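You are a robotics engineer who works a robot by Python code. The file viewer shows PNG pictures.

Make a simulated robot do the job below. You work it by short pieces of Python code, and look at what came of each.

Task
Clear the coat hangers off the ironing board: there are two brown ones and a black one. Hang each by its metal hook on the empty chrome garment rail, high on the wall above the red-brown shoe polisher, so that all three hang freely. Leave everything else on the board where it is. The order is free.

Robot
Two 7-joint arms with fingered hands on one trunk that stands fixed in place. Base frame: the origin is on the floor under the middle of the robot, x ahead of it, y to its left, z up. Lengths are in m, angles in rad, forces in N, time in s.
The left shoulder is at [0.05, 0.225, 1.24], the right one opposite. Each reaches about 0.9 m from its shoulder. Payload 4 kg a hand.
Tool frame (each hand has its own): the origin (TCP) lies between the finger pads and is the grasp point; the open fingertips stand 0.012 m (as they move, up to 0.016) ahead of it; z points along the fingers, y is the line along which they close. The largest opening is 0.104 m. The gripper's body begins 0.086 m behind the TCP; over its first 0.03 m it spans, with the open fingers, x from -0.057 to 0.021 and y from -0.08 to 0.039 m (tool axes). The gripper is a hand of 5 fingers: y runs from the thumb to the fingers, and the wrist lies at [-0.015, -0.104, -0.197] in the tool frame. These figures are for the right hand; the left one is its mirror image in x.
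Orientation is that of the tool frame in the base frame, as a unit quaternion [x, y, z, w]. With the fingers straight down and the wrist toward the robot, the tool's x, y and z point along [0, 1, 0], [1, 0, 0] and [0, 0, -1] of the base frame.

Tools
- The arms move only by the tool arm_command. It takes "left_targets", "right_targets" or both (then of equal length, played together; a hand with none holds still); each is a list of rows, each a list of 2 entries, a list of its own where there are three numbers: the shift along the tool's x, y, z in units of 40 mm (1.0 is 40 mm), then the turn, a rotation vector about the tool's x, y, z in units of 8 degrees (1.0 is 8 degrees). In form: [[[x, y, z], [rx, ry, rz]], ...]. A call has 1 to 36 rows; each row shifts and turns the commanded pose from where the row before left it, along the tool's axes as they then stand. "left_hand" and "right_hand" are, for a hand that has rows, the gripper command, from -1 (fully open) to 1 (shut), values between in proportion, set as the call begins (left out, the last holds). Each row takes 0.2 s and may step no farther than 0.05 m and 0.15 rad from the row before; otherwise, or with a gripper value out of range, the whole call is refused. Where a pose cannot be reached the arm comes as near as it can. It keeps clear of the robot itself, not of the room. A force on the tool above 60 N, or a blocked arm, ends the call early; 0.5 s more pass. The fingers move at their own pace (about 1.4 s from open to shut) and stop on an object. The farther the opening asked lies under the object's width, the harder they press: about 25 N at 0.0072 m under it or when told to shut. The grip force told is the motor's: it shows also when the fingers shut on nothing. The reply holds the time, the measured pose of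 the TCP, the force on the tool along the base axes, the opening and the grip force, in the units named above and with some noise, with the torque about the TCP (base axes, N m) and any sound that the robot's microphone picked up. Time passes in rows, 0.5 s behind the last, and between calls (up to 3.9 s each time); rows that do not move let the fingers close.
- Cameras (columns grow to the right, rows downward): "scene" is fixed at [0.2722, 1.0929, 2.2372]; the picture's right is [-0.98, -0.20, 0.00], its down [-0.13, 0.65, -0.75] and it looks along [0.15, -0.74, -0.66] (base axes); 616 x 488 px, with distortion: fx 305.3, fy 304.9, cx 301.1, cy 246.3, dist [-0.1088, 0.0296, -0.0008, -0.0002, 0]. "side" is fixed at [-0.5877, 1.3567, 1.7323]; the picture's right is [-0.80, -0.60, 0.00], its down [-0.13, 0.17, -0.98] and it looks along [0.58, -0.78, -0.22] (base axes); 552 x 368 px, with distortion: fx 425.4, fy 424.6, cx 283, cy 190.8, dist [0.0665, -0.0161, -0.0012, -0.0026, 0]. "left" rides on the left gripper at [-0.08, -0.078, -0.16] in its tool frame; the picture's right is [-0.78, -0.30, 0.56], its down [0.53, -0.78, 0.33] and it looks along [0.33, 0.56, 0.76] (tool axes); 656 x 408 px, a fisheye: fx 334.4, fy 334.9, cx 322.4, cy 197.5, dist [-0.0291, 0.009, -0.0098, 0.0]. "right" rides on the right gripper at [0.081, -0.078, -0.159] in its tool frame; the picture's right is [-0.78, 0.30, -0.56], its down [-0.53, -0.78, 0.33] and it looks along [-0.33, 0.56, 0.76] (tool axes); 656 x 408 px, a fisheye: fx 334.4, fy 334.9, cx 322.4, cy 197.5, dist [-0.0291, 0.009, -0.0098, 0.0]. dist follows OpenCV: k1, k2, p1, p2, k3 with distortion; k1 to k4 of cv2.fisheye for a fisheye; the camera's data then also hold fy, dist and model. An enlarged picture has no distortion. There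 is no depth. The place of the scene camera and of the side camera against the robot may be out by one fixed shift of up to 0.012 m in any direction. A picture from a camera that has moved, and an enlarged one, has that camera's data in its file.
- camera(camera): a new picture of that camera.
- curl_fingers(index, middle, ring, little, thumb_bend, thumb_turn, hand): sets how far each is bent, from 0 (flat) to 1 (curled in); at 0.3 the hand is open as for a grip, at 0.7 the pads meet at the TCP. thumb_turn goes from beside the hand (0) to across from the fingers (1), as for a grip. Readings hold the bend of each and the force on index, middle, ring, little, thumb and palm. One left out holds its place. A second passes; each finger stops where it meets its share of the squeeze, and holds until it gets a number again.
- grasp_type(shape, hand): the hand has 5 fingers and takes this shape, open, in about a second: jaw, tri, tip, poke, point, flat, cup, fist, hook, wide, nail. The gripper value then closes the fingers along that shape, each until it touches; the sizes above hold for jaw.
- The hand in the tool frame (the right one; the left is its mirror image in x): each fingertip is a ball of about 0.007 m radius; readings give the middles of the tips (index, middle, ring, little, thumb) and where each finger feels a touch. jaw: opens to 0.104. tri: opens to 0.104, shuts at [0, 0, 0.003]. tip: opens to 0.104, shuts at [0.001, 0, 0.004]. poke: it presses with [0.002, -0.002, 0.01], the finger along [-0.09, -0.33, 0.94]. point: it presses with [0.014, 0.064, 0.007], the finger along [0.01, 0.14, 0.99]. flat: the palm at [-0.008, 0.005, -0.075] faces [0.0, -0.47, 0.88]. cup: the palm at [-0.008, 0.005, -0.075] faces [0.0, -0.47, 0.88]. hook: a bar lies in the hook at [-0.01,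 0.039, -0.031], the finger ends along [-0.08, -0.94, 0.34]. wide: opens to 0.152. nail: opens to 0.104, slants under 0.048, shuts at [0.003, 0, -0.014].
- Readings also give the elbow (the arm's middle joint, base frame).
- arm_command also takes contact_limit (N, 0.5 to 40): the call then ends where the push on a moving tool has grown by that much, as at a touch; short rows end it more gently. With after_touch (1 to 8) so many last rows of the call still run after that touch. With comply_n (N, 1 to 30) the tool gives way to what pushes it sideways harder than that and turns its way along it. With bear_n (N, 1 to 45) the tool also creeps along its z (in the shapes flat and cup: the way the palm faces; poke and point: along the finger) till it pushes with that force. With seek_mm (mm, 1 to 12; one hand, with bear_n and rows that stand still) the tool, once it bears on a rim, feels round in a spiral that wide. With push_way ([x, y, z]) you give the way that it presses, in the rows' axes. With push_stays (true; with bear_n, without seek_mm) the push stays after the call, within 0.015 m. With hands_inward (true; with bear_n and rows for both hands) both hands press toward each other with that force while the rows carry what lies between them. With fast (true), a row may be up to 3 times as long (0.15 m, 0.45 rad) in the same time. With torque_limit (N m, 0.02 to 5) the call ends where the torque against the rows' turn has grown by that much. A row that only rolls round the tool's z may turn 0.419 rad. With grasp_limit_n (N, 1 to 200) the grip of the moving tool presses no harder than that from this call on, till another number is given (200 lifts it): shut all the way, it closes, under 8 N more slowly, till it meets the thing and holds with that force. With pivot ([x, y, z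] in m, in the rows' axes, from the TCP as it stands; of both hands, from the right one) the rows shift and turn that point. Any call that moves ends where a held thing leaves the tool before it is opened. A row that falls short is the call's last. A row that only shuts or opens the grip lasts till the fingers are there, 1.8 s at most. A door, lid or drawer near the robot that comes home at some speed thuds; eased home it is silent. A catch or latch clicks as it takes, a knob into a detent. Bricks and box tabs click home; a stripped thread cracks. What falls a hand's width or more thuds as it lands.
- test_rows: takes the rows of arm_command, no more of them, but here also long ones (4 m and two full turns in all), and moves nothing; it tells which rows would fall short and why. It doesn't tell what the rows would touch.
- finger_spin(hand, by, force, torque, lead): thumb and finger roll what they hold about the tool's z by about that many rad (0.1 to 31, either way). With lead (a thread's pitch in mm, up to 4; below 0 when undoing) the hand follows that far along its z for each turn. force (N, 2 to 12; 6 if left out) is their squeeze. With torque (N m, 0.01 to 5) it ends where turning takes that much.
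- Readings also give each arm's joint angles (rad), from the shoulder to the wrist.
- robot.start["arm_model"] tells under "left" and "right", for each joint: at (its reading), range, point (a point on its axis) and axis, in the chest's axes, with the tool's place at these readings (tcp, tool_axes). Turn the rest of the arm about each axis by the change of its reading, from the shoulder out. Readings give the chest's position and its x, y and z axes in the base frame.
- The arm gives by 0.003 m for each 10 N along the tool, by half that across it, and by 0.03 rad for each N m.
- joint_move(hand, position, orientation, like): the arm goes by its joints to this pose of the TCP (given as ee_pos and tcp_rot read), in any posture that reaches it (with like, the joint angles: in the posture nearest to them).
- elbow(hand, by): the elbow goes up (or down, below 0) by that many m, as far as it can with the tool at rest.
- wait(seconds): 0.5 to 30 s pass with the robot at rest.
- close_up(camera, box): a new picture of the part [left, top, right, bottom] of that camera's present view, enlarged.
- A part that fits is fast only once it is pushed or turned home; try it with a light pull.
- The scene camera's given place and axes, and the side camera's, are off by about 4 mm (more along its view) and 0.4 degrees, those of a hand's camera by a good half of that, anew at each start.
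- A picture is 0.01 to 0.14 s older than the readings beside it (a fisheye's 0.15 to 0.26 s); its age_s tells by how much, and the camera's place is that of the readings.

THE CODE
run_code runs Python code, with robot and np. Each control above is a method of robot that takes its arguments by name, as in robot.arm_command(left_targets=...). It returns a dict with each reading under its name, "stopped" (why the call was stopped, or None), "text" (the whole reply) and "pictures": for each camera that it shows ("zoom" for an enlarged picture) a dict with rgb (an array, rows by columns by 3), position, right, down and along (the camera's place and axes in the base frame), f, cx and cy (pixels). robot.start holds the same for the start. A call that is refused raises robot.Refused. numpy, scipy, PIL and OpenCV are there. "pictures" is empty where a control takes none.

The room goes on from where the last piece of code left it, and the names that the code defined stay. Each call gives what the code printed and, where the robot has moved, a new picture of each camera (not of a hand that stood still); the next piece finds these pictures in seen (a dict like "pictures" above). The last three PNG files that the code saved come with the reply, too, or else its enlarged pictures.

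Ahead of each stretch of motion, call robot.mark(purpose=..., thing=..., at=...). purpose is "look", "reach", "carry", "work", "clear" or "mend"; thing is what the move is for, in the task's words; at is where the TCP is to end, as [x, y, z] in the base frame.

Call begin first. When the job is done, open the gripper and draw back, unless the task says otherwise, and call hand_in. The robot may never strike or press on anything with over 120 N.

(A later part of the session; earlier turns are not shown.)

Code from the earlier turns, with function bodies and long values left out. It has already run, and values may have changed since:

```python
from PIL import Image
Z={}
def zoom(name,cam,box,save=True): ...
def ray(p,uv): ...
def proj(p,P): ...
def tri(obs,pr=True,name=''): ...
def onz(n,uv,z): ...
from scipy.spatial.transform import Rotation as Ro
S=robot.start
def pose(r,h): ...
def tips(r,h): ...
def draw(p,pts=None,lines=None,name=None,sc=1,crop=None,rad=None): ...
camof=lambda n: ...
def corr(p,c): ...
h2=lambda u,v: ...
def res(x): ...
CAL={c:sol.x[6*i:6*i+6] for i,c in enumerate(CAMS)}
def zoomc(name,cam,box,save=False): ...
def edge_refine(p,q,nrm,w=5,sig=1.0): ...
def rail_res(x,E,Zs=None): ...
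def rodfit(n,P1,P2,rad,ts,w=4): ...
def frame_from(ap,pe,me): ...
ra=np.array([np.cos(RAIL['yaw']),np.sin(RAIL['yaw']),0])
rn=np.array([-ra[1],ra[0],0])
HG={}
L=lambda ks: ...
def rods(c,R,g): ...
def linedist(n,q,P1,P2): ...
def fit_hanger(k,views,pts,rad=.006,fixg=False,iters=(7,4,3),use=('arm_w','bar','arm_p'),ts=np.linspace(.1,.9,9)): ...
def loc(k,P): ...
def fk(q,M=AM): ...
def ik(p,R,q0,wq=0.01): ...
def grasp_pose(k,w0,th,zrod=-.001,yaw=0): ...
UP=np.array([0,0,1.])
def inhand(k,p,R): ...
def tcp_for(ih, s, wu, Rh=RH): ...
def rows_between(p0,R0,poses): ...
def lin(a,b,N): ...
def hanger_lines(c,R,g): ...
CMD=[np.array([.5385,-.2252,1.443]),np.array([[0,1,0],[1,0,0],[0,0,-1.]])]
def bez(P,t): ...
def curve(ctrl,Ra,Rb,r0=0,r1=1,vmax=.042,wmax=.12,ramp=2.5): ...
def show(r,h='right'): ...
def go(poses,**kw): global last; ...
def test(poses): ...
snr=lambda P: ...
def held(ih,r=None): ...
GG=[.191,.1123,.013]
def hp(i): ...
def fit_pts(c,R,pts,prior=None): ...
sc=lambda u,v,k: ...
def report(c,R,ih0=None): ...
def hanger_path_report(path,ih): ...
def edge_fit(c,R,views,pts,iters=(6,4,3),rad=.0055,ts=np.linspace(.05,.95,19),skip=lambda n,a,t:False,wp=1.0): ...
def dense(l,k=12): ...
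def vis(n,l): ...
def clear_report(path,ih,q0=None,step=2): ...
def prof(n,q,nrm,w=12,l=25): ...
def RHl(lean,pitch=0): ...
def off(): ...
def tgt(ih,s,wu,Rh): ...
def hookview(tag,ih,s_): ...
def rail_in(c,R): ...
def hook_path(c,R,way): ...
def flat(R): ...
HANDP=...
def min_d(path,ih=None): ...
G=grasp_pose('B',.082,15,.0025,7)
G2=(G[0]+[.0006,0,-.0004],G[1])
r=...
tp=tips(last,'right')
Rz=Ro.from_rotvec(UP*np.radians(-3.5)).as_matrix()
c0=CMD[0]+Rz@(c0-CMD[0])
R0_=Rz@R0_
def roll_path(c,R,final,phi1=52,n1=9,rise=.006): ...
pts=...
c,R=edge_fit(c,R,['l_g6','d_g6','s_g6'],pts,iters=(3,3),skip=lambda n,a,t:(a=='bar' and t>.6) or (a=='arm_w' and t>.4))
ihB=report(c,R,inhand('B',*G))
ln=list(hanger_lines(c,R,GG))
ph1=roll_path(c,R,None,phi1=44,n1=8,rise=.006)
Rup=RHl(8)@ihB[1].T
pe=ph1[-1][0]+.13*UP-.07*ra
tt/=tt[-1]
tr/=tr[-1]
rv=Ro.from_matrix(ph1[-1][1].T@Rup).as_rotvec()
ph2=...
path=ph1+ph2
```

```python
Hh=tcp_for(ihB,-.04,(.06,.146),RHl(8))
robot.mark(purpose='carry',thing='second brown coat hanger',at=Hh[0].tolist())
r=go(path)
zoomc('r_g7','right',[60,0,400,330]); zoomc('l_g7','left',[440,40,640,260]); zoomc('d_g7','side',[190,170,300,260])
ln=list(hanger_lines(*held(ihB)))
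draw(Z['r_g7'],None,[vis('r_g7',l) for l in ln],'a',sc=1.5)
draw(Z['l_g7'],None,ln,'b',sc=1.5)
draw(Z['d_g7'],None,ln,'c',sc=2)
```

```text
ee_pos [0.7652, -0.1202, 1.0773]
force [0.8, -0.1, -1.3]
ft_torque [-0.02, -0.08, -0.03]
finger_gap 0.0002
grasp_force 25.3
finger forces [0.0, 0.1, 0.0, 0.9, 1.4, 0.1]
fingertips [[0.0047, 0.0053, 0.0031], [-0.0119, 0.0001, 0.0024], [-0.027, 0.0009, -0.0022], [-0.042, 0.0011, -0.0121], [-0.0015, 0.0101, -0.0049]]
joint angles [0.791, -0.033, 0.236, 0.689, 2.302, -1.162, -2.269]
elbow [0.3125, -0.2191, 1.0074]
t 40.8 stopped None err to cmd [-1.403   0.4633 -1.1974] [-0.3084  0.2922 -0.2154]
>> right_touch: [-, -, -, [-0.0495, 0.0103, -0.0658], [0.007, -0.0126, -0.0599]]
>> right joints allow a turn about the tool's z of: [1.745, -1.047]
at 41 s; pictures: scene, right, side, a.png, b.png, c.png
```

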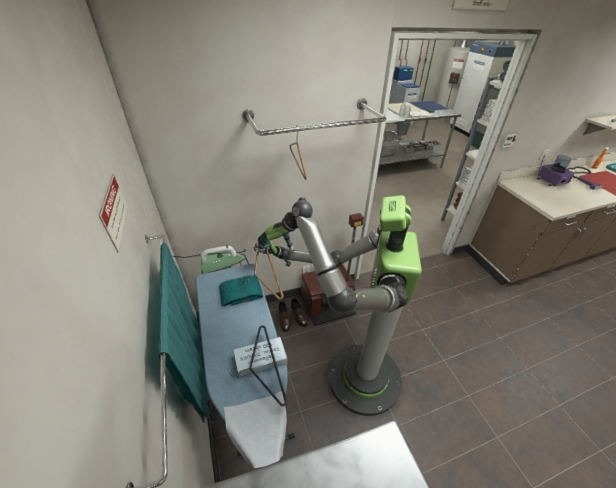

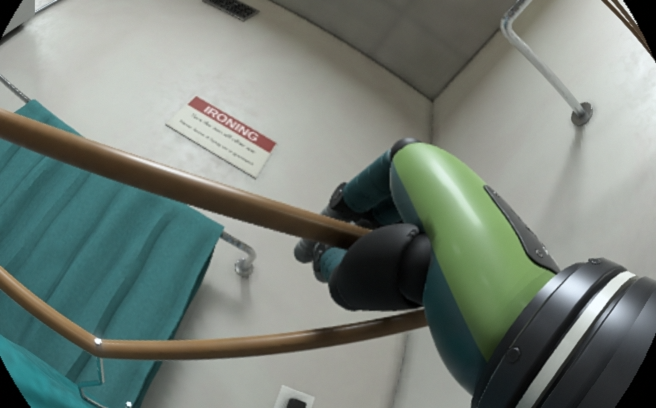

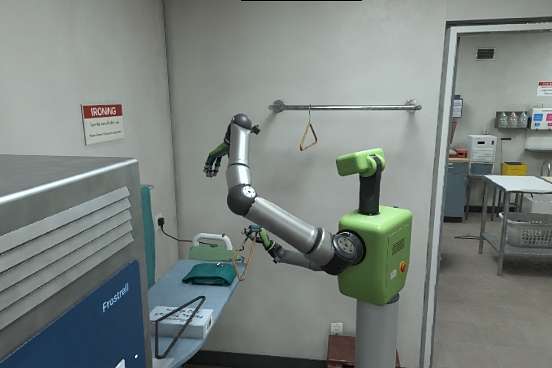

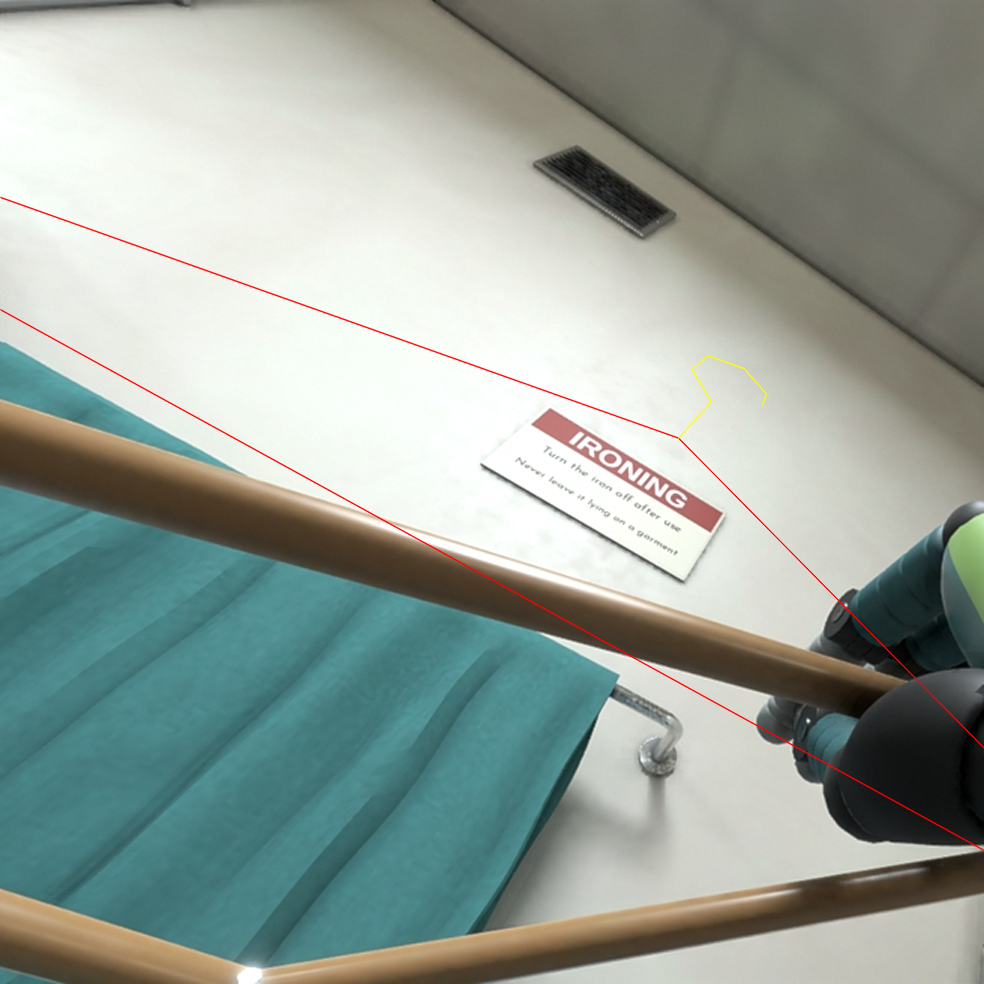

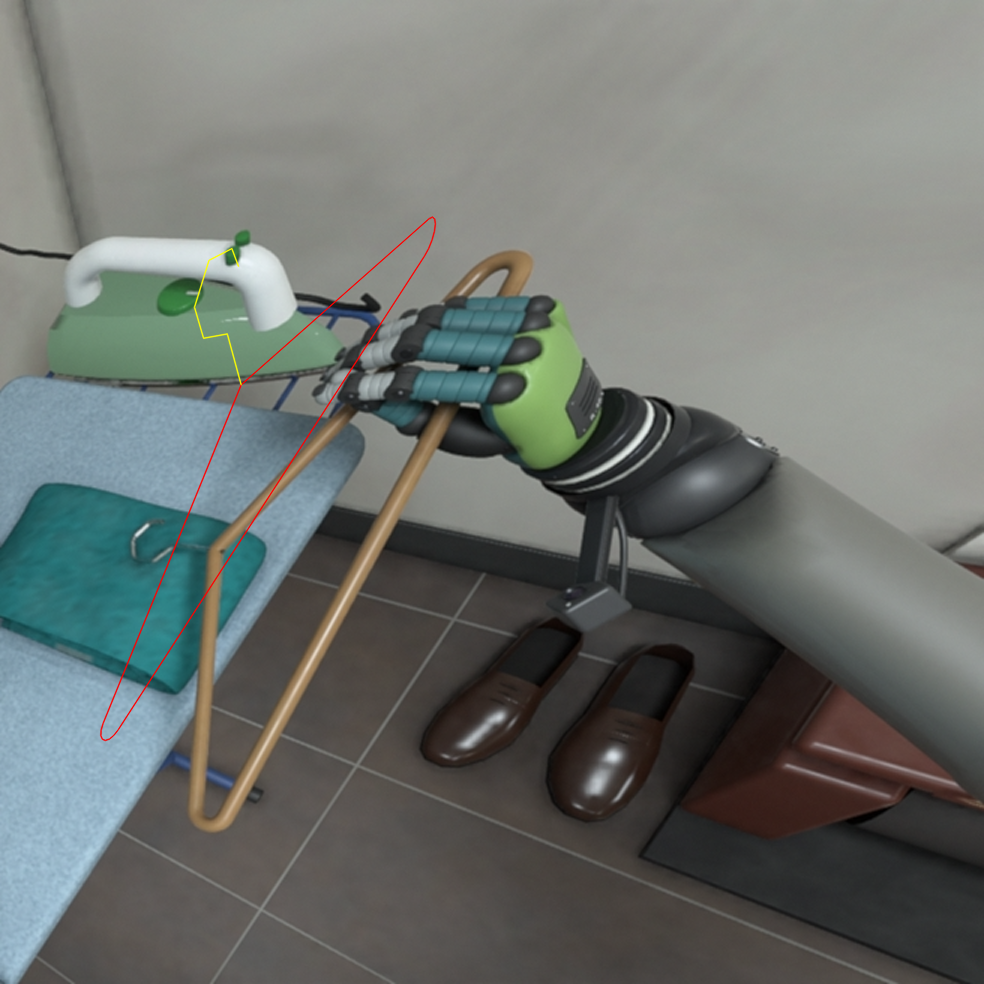

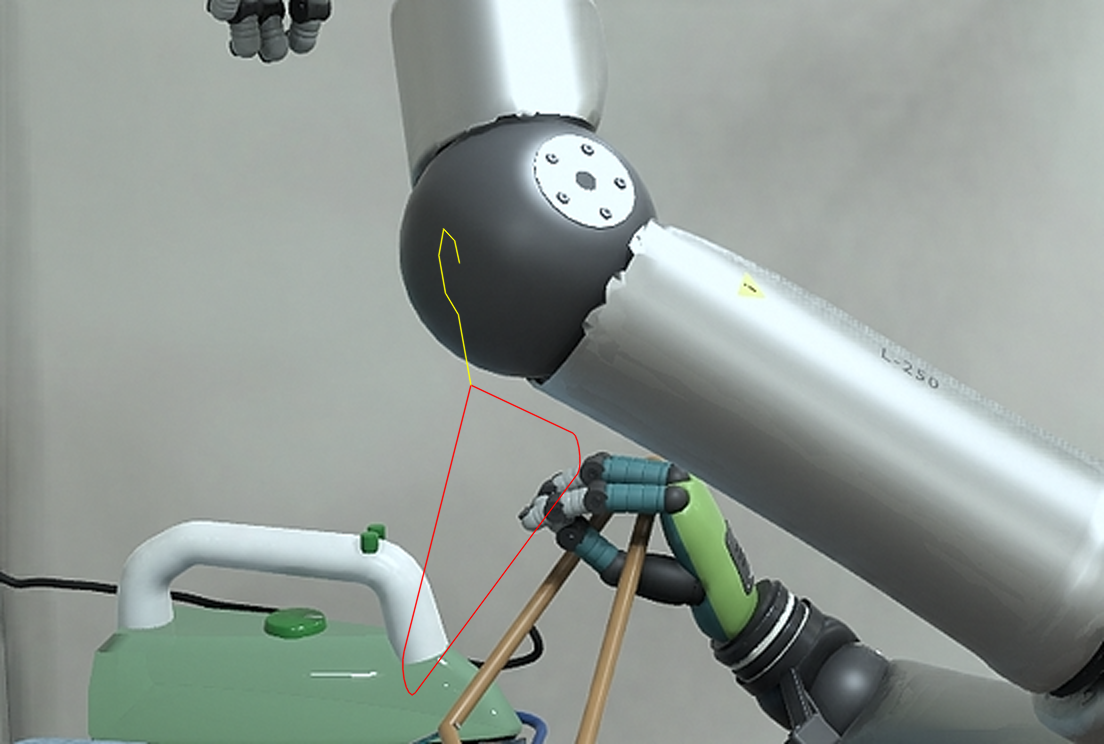

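```python
zoomc('l_m3','left',[440,50,620,230]); zoomc('d_m3','side',[195,215,297,290]); zoomc('s_m3','scene',[225,228,315,312]); 
tp=tips(last,'right')
draw(Z['l_m3'],tp,None,'a',sc=1.5,rad=.007);draw(Z['d_m3'],tp,None,'b',sc=2,rad=.007);draw(Z['s_m3'],tp,None,'c',sc=2,rad=.007)
print(last['right_bend'])
```

```text
[0.71, 0.72, 0.72, 0.72, 0.78, 1.0]
at 41 s; pictures: a.png, b.png, c.png
```

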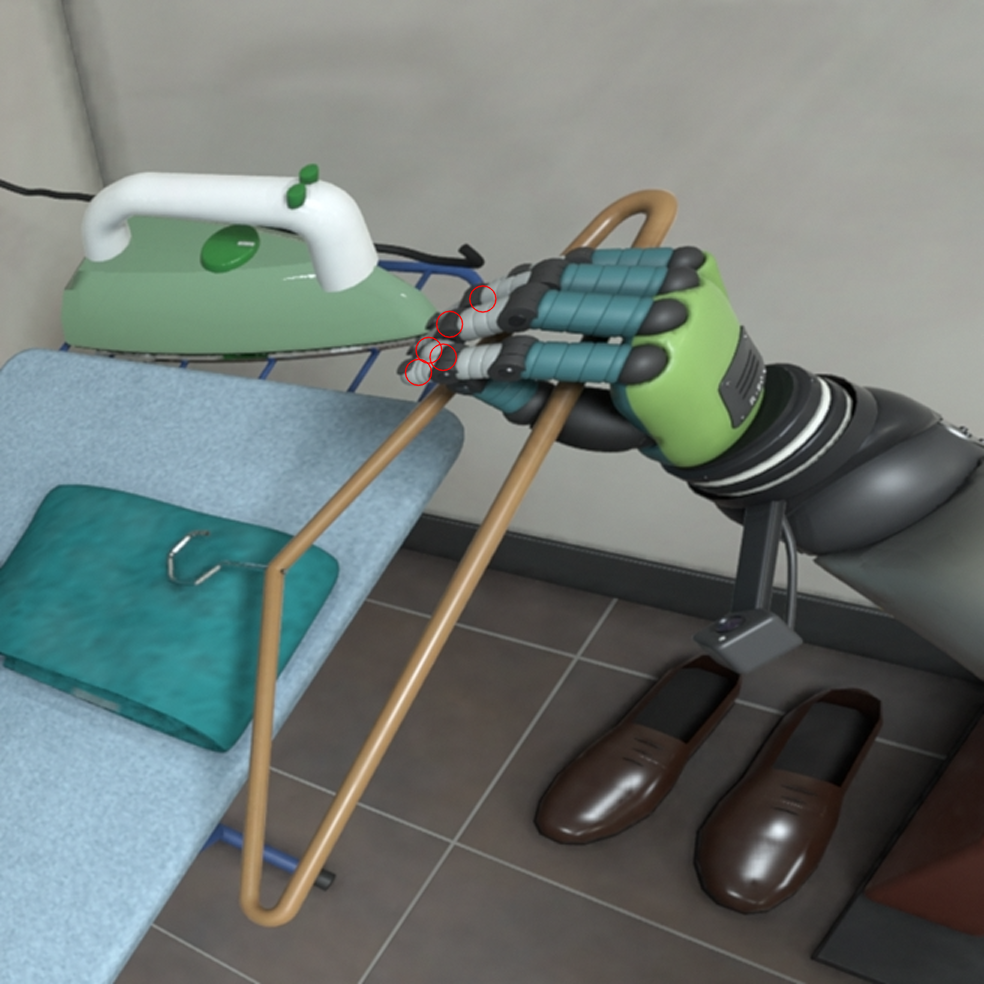

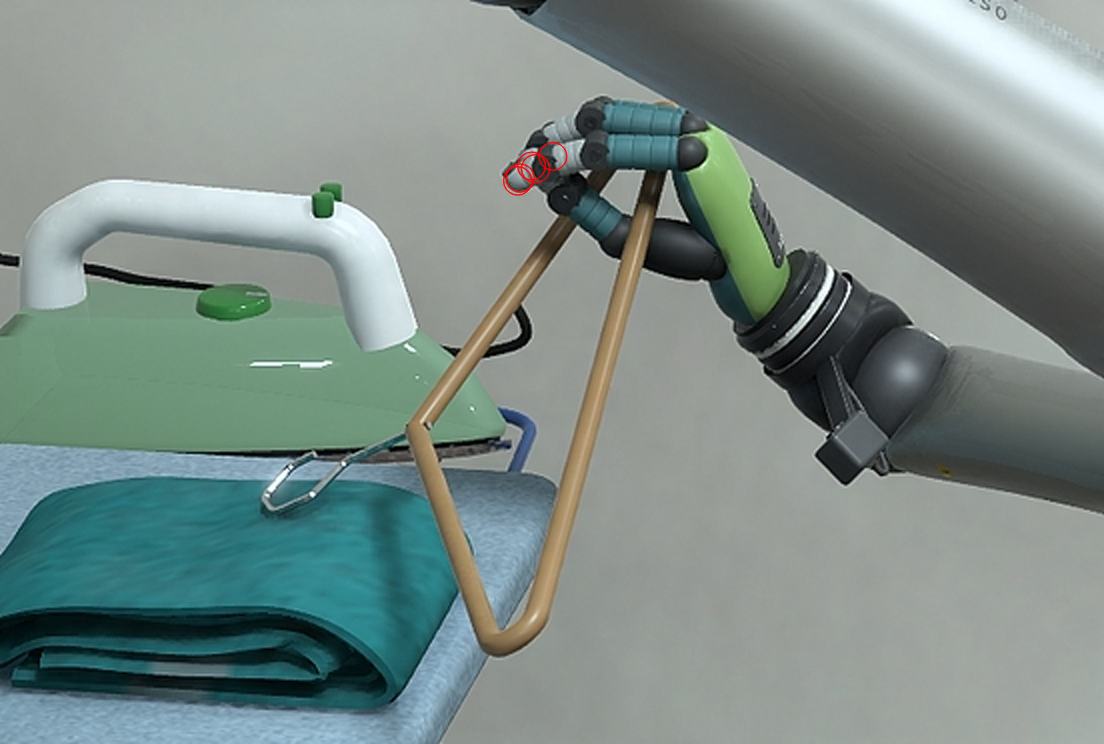

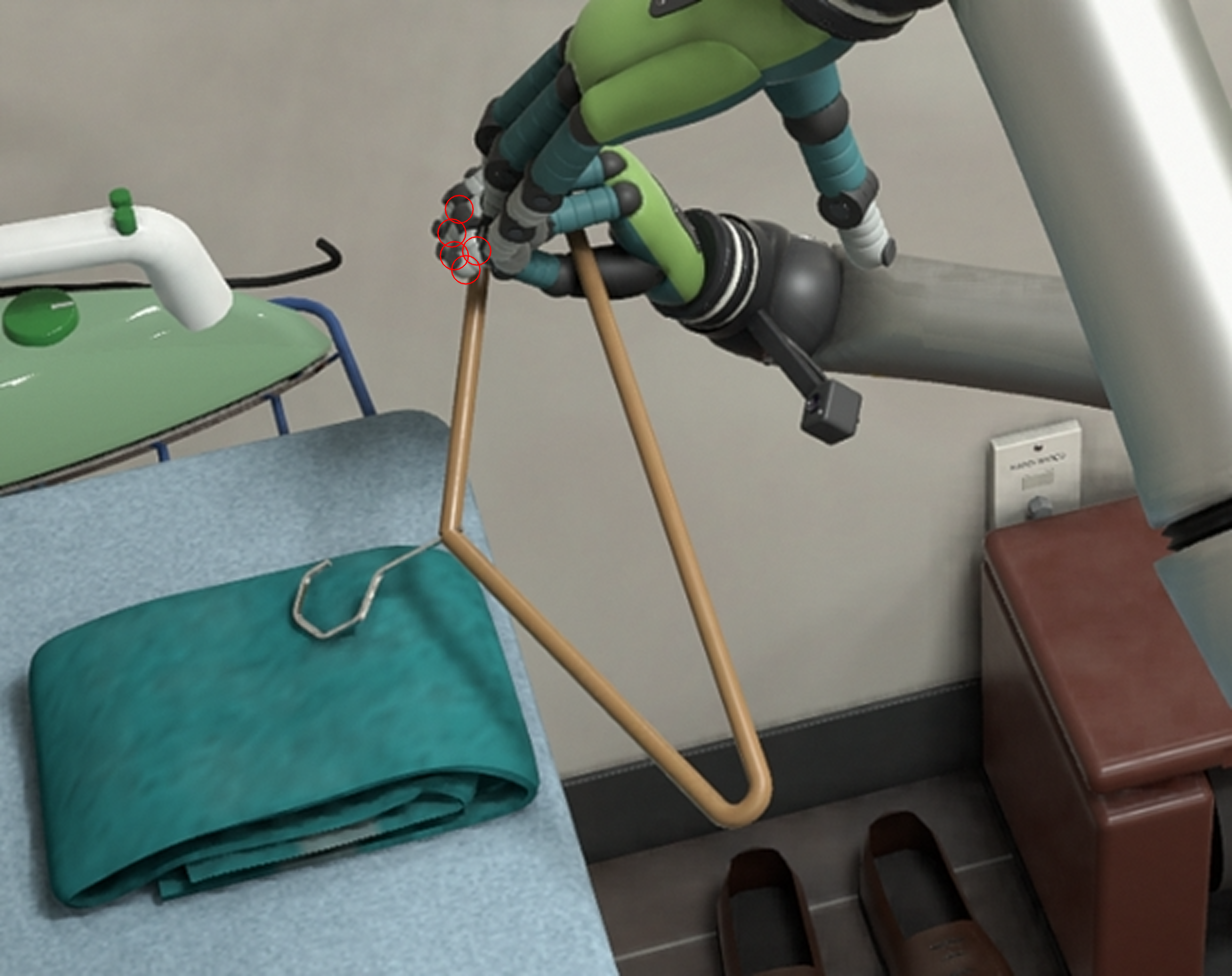

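```python
pts=[('l_m3',sc(275,568,1.5),0),('l_m3',sc(208,533,1.5),6),('l_m3',sc(219,566,1.5),1),('l_m3',sc(266,918,1.5),'p'),('l_m3',sc(655,198,1.5),'m'),
('d_m3',h2(418,427),0),('d_m3',h2(345,461),1),('d_m3',h2(314,455),6),('d_m3',h2(506,646),'p'),('d_m3',h2(264,499),4),
('s_m3',h2(451,536),0),('s_m3',h2(378,572),1),('s_m3',h2(361,616),2),('s_m3',h2(321,637),3),('s_m3',h2(296,612),4),('s_m3',h2(307,577),5),('s_m3',h2(329,563),6),('s_m3',h2(742,816),'p')]
P0_=tri({n:uv for n,uv,j in pts if j==0},False);Pp=tri({n:uv for n,uv,j in pts if j=='p'},False);P1_=tri({n:uv for n,uv,j in pts if j==1},False)
u=(P1_-P0_)/np.linalg.norm(P1_-P0_); w=P0_-Pp; w-=u*(w@u); w/=np.linalg.norm(w); R=np.c_[w,u,np.cross(w,u)]
c,R=fit_pts(P0_-u*GG[1],R,pts); ihB1=report(c,R,ihB); print('c in tool',ihB1[0],'\naxes in tool\n',ihB1[1].T)
b,h=hanger_lines(c,R,GG); print('hook',snr(h)); print('ends',snr(b[[4,13]]))
p,Rt=pose(last,'right'); T_=lambda P:((P-p)@Rt).round(4)
for x in (.02,.006,-.011,-.028,-.045):
    t=(x-ihB1[0][0])/ihB1[1][0,0]; a0,a1=T_(b[0]),T_(b[1]); t2=(x-a0[0])/(a1-a0)[0]; print('x',x,'w',round(t,3),'bar',(ihB1[0]+t*ihB1[1][:,0]).round(4),'arm',(a0+t2*(a1-a0)).round(4))
J={'iMCP':{'l_m3':sc(640,364,1.5),'d_m3':h2(688,153),'s_m3':h2(624,198)},'iPIP':{'l_m3':sc(508,360,1.5),'d_m3':h2(593,152)},'iDIP':{'l_m3':sc(447,366,1.5),'d_m3':h2(543,164)},
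'mMCP':{'l_m3':sc(662,316,1.5),'d_m3':h2(691,122),'s_m3':h2(610,163)},'mPIP':{'l_m3':sc(517,311,1.5),'d_m3':h2(594,114)},'tMCP':{'l_m3':sc(538,405,1.5),'d_m3':h2(620,235),'s_m3':h2(566,273)},'tCMC':{'l_m3':sc(645,428,1.5),'d_m3':h2(715,258),'s_m3':h2(655,271)}}
for k in J: print(k,T_(tri(J[k],False)))
```

```text
pt rms 1.0
bar middle snr [[0.3431 0.2724 1.0329]] 
axes in (s,n,z): [[0.031, -0.957, 0.289], [0.881, -0.11, -0.461], [0.473, 0.268, 0.839]] 
tcp in hanger [0.106  0.0458 0.0416]
turned in hand (tool axes, deg) [110.5222  -7.7297   4.8641]
c in tool [ 0.1074 -0.0315 -0.0503] 
axes in tool
 [[-0.9666  0.2344 -0.1035]
 [-0.2229 -0.5697  0.7911]
 [ 0.1265  0.7877  0.6029]]
hook [[0.442  0.2601 0.9812]
 [0.4786 0.2559 0.9619]
 [0.493  0.2703 0.9492]
 [0.5122 0.2679 0.9391]
 [0.5224 0.25   0.9391]
 [0.5133 0.2349 0.9491]
 [0.5014 0.2347 0.9558]]
ends [[0.3607 0.0758 1.0859]
 [0.3481 0.4662 0.9681]]
x 0.02 w 0.09 bar [ 0.02   -0.0103 -0.0597] arm [ 0.02   -0.0604  0.0057]
x 0.006 w 0.105 bar [ 0.006  -0.0069 -0.0612] arm [ 0.006  -0.0525 -0.0017]
x -0.011 w 0.122 bar [-0.011  -0.0028 -0.063 ] arm [-0.011  -0.043  -0.0106]
x -0.028 w 0.14 bar [-0.028   0.0013 -0.0648] arm [-0.028  -0.0334 -0.0195]
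x -0.045 w 0.158 bar [-0.045   0.0055 -0.0666] arm [-0.045  -0.0238 -0.0285]
iMCP [ 0.0106  0.0311 -0.0782]
iPIP [ 0.0092  0.0258 -0.0317]
iDIP [ 0.0078  0.0165 -0.0084]
mMCP [-0.0074  0.04   -0.0782]
mPIP [-0.0083  0.0388 -0.0289]
tMCP [ 0.0049 -0.0171 -0.0511]
tCMC [ 0.0114 -0.0226 -0.0969]
at 41 s; pictures: none, as the robot has not moved
```

```python
robot.mark(purpose='mend',thing='second brown coat hanger',at=S['left_ee_pos'] if isinstance(S['left_ee_pos'],list) else np.array(S['left_ee_pos']).tolist())
last=robot.grasp_type(shape='hook',hand='left')
print(last['text'])
zoomc('s_lh','scene',[245,195,325,265]); zoomc('d_lh2','side',[185,115,270,185]); zoomc('l_lh','left',[60,40,460,400])
tp=tips(last,'left')
draw(Z['s_lh'],tp,None,'a',sc=2,rad=.007);draw(Z['d_lh2'],tp,None,'b',sc=2,rad=.007);draw(Z['l_lh'],tp,None,'c',sc=1.5,rad=.007)
```

```text
time: 42.4
left_ee_pos: [0.5387, 0.2249, 1.4429]
left_tcp_rot: [0.707, 0.707, 0.0, -0.001]
left_force: [0.8, 0.2, -0.7]
left_ft_torque: [-0.01, 0.02, -0.01]
left_finger_gap: 0.04
left_grasp_force: 0.1
left_shape: hook
left_bend: [0.58, 0.49, 0.54, 0.62, 0.74, 0.16]
left_finger forces: [0.0, 0.0, 0.0, 0.1, 0.0, 0.0]
left_fingertips: [[-0.0072, 0.0339, -0.0161], [0.009, 0.0403, -0.0079], [0.0275, 0.0336, -0.0141], [0.0469, 0.0248, -0.0271], [-0.0508, 0.0491, -0.0438]]
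left_joint angles: [2.292, 0.677, -1.429, 1.356, -1.553, 1.766, -2.457]
left_elbow: [0.2615, 0.428, 1.4273]
right_ee_pos: [0.7653, -0.1201, 1.0773]
right_tcp_rot: [0.265, 0.611, 0.662, 0.343]
right_force: [0.4, -0.2, -0.3]
right_ft_torque: [-0.05, -0.04, 0.02]
right_finger_gap: 0.0002
right_grasp_force: 24.9
right_shape: jaw
right_bend: [0.73, 0.72, 0.72, 0.72, 0.78, 1.0]
right_finger forces: [0.0, 0.0, 0.0, 1.0, 1.6, 0.0]
right_fingertips: [[0.0045, 0.0002, 0.0012], [-0.0119, 0.0001, 0.0024], [-0.027, 0.0009, -0.0022], [-0.0419, 0.0007, -0.0124], [-0.0036, 0.0124, -0.0053]]
right_touch: [-, -, -, [-0.0502, 0.0113, -0.0662], [0.006, -0.0124, -0.0596]]
right_joint angles: [0.792, -0.033, 0.236, 0.688, 2.304, -1.164, -2.269]
right_elbow: [0.313, -0.2175, 1.0078]
chest position: [-0.0002, -0.0001, 1.2405]
chest axes: [[1.0, 0.0, 0.0], [0.0, 1.0, 0.0], [0.0, 0.0, 1.0]]
at 42 s; pictures: scene, left, side, a.png, b.png, c.png
```

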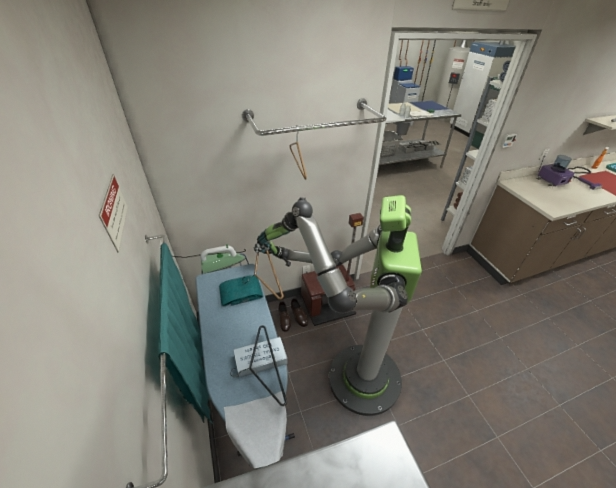

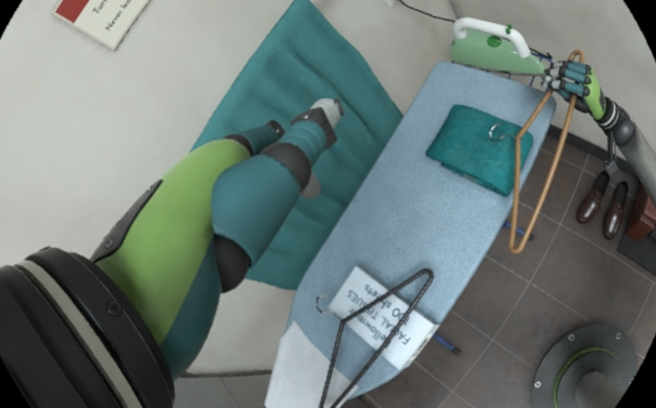

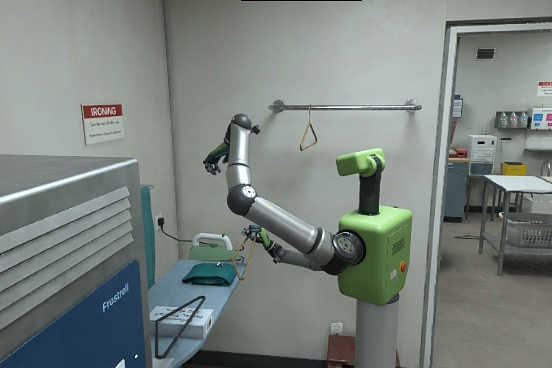

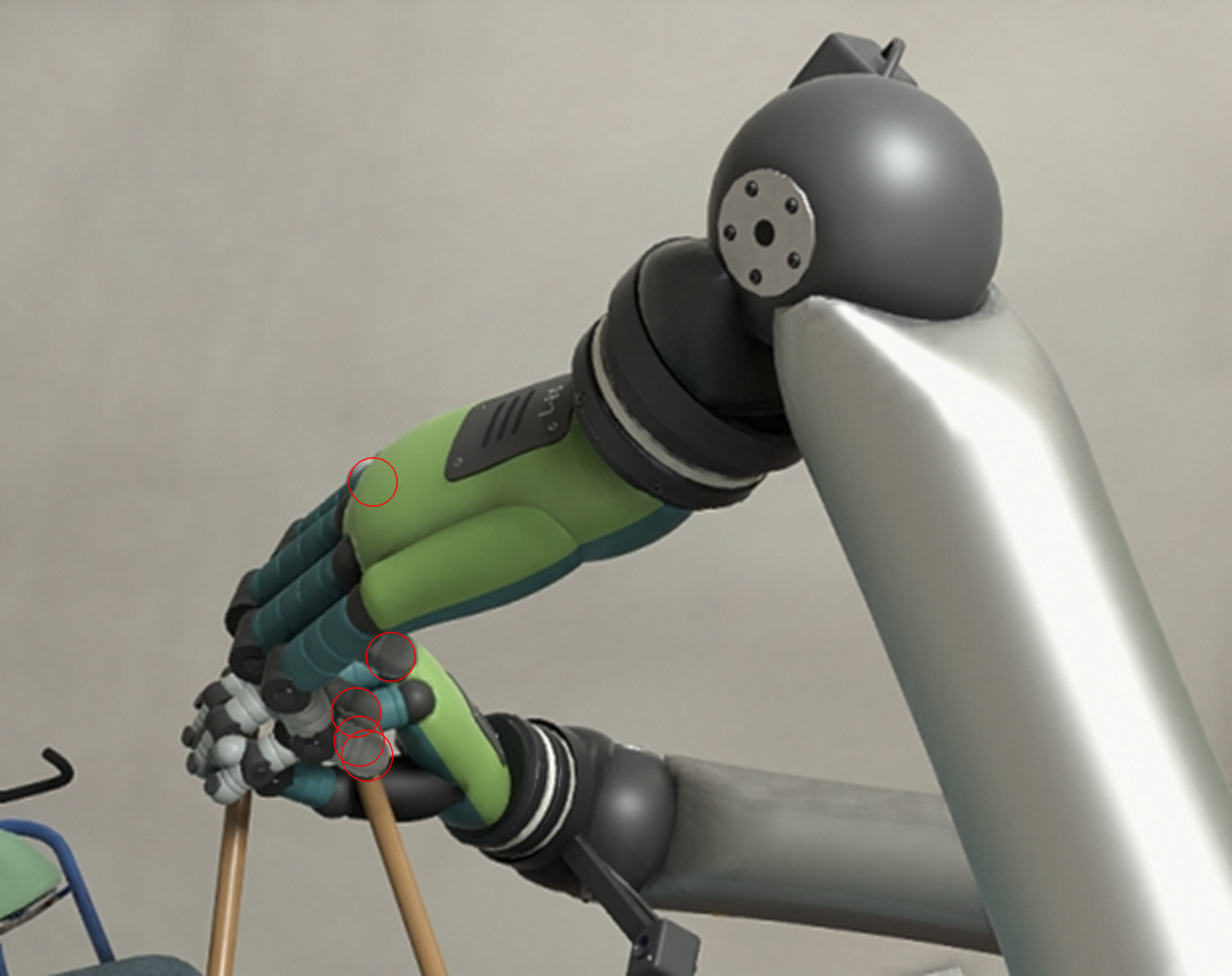

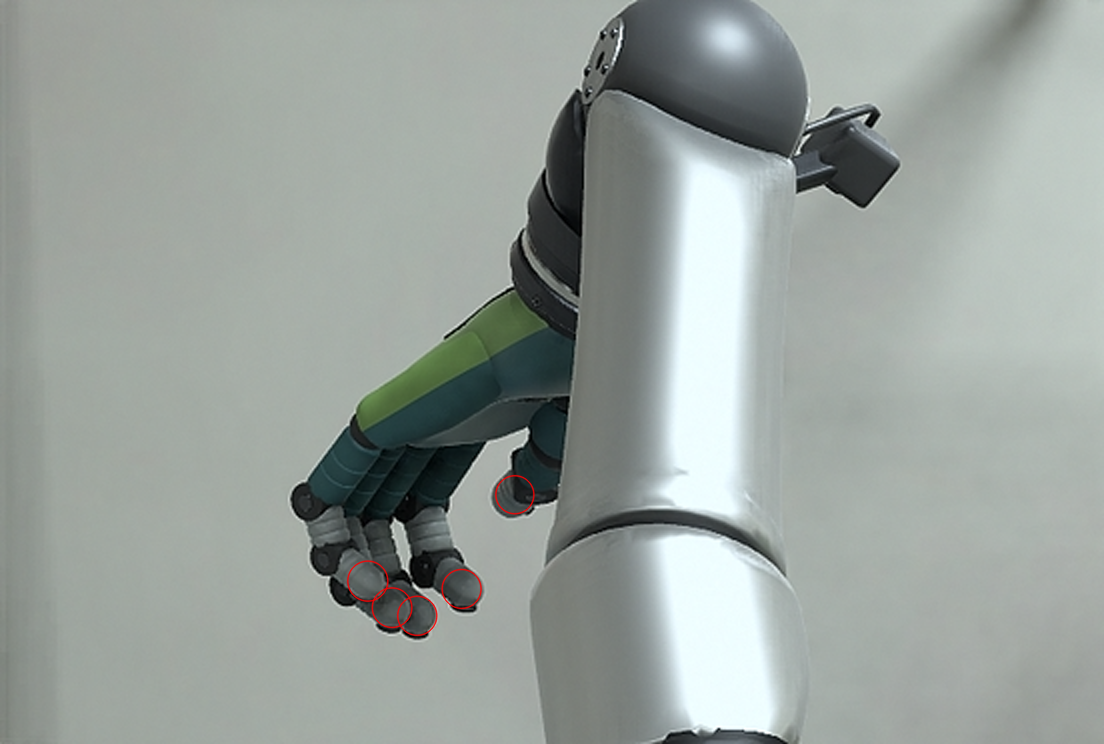

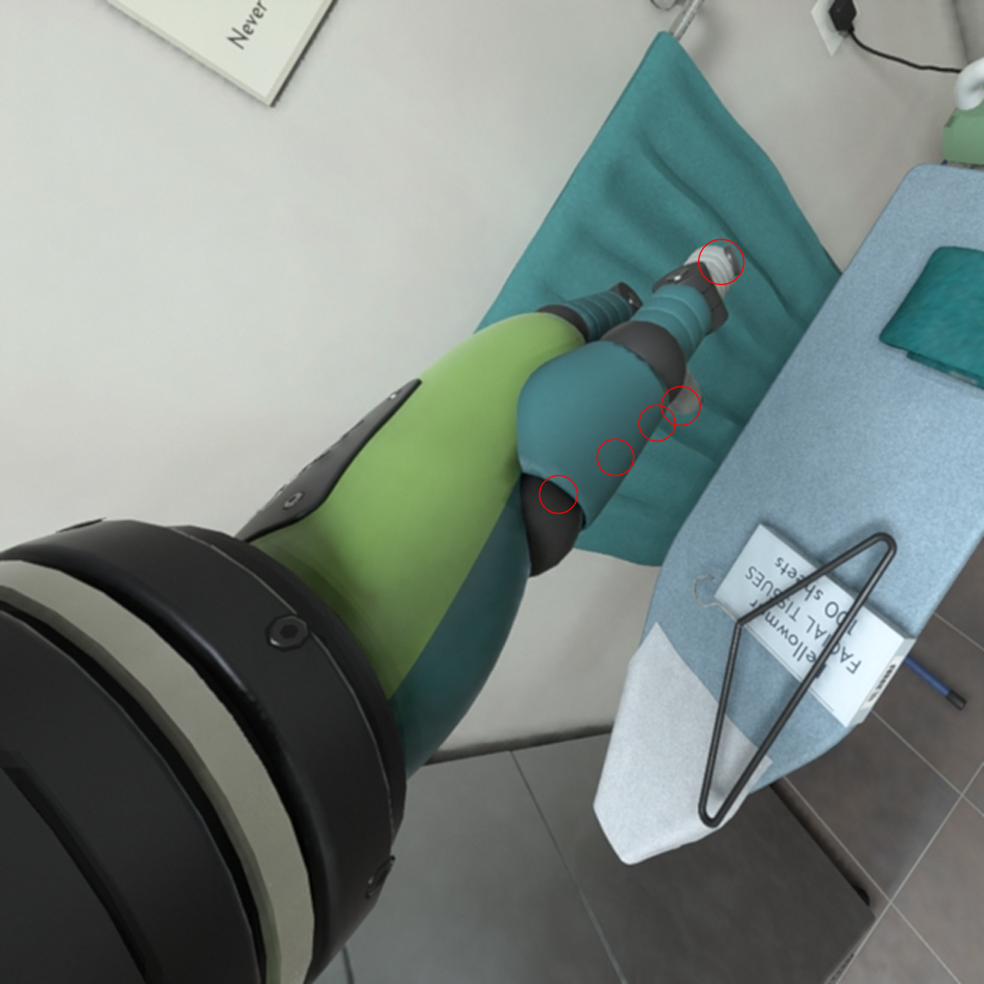

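```python
CL=[np.array([.5385,.2252,1.443]),np.array([[0,1,0],[1,0,0],[0,0,-1.]])]
def showL(r,h):
    C=CL if h=='left' else CMD
    for k in ['ee_pos','force','ft_torque','finger_gap','grasp_force','bend','finger forces','fingertips','joint angles','elbow']: print(h[0],k,np.array(r[h+'_'+k]).tolist())
    p,R=pose(r,h); print('t',r['time'],'stopped',r['stopped'],'err to cmd',(p-C[0])*1000,np.degrees(Ro.from_matrix(R@C[1].T).as_rotvec()))
    for l in r['text'].split('\n'):
        if not l.startswith(('left','right','chest','time')) or 'touch' in l: print('>>',l)
def go2(left=None,right=None,**kw):
    global last
    if left: kw['left_targets']=rows_between(CL[0],CL[1],left)
    if right: kw['right_targets']=rows_between(CMD[0],CMD[1],right)
    last=robot.arm_command(**kw)
    for P,C,h in((left,CL,'left'),(right,CMD,'right')):
        if P: C[0],C[1]=P[-1] if not last['stopped'] else pose(last,h); showL(last,h)
    return last
def test2(left=None,right=None):
    kw={}
    if left: kw['left_targets']=rows_between(CL[0],CL[1],left)
    if right: kw['right_targets']=rows_between(CMD[0],CMD[1],right)
    print(len(left or right),[l for l in robot.test_rows(**kw)['text'].split('\n') if 'fingertips' not in l])
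def hook_pose(c,Rh,w0,th,bar=(.024,-.041)):
    w,u,n=Rh.T; th=np.radians(th)
    R=np.c_[-w,np.cos(th)*u+np.sin(th)*n,np.sin(th)*u-np.cos(th)*n]
    return c+w0*w-R@[0,bar[0],bar[1]],R
pL,RL_=pose(last,'left')
for k,o in {'lMCP':{'s_lh':h2(365,600),'d_lh2':h2(360,430)},'lPIP':{'s_lh':h2(283,692),'d_lh2':h2(305,500)},'lDIP':{'s_lh':h2(318,745),'d_lh2':h2(325,558)}}.items(): print(k,((tri(o,False)-pL)@RL_).round(4))
cB,RB,_=held(ihB1)
GL=hook_pose(cB,RB,-.075,55); print(snr(GL[0]),snr(GL[0]+GL[1]@[.015,-.104,-.197]),snr(GL[0]+GL[1]@[-.08,-.078,-.16]))
mid=GL[0]+.15*RB[:,2]
pathL=curve([CL[0],CL[0]-.12*UP,mid+.06*RB[:,2],mid],CL[1],GL[1],0,1,vmax=.04,wmax=.11)
test2(left=pathL); test2(left=pathL+[GL]); print(snr(np.array([p for p,_ in pathL])).round(2).tolist())
```

```text
lMCP [ 0.048   0.0219 -0.0815]
lPIP [ 0.0571  0.0432 -0.0553]
lDIP [ 0.0552  0.0359 -0.0355]
[[0.3377 0.3305 0.9662]] [[0.1556 0.3762 1.087 ]] [[0.1986 0.2804 1.0935]]
16 ['every row is in reach']
17 ['every row is in reach']
[[0.38, 0.59, 1.44], [0.38, 0.59, 1.41], [0.38, 0.58, 1.38], [0.38, 0.56, 1.35], [0.39, 0.55, 1.33], [0.39, 0.53, 1.3], [0.4, 0.51, 1.28], [0.4, 0.49, 1.25], [0.4, 0.48, 1.23], [0.41, 0.46, 1.21], [0.41, 0.44, 1.19], [0.41, 0.42, 1.16], [0.42, 0.4, 1.14], [0.42, 0.38, 1.12], [0.41, 0.37, 1.1], [0.41, 0.37, 1.09]]
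at 42 s; pictures: scene, side
```

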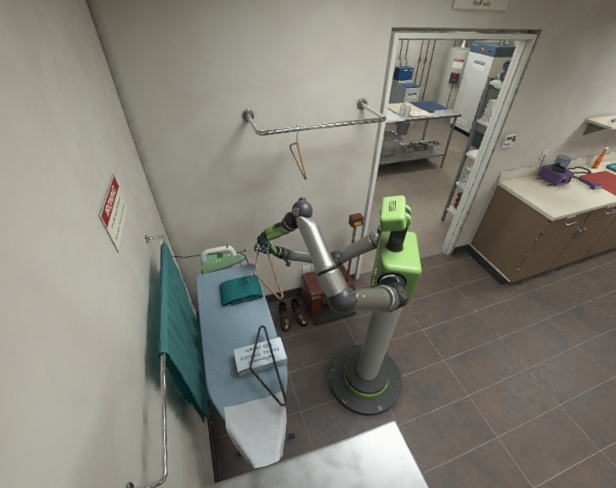

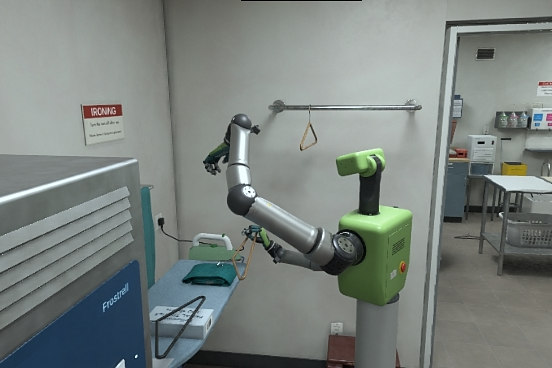

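```python
robot.mark(purpose='mend',thing='second brown coat hanger',at=GL[0].tolist())
r=go2(left=pathL,left_hand=1)
pc=lambda cam,P:proj(corr(S['pictures'][cam],CAL[cam]),P)[0]
def zoom_at(name,cam,P,hw,hh=None):
    q=pc(cam,P).astype(int); hh=hh or int(hw*(.79 if cam=='scene' else .67)); W,H=(616,488) if cam=='scene' else (552,368)
    return zoomc(name,cam,[int(max(0,q[0]-hw)),int(max(0,q[1]-hh)),int(min(W,q[0]+hw)),int(min(H,q[1]+hh))])
Pm=CL[0]+CL[1]@[0,.01,-.05]
zoom_at('s_c1','scene',Pm,32); zoom_at('d_c1','side',Pm,36); zoomc('l_c1','left',[130,70,400,340])
tp=tips(last,'left')
draw(Z['s_c1'],tp,None,'a',sc=2,rad=.007);draw(Z['d_c1'],tp,None,'b',sc=2,rad=.007);draw(Z['l_c1'],tp,None,'c',sc=1.5,rad=.007)
```

```text
l ee_pos [0.6739, 0.0501, 1.0931]
l force [0.3, -0.9, 0.3]
l ft_torque [-0.02, 0.0, 0.01]
l finger_gap 0.0001
l grasp_force 25.1
l bend [1.0, 1.0, 1.0, 0.97, 0.81, 0.13]
l finger forces [0.1, 0.0, 0.0, 0.1, 0.0, 0.1]
l fingertips [[-0.0081, 0.0012, -0.0608], [0.0099, 0.0009, -0.0615], [0.0277, -0.0005, -0.0616], [0.0446, -0.0009, -0.0638], [-0.0394, 0.0529, -0.0435]]
l joint angles [1.696, 0.297, -1.805, 1.627, -2.569, 1.599, -1.009]
l elbow [0.3885, 0.3089, 1.2791]
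t 46.1 stopped None err to cmd [ 0.7241 -0.052   0.9408] [-0.0436 -0.1427 -0.1493]
>> right_touch: [-, -, -, [-0.0499, 0.0106, -0.0659], [0.007, -0.0129, -0.0605]]
at 46 s; pictures: scene, left, side, a.png, b.png, c.png
```

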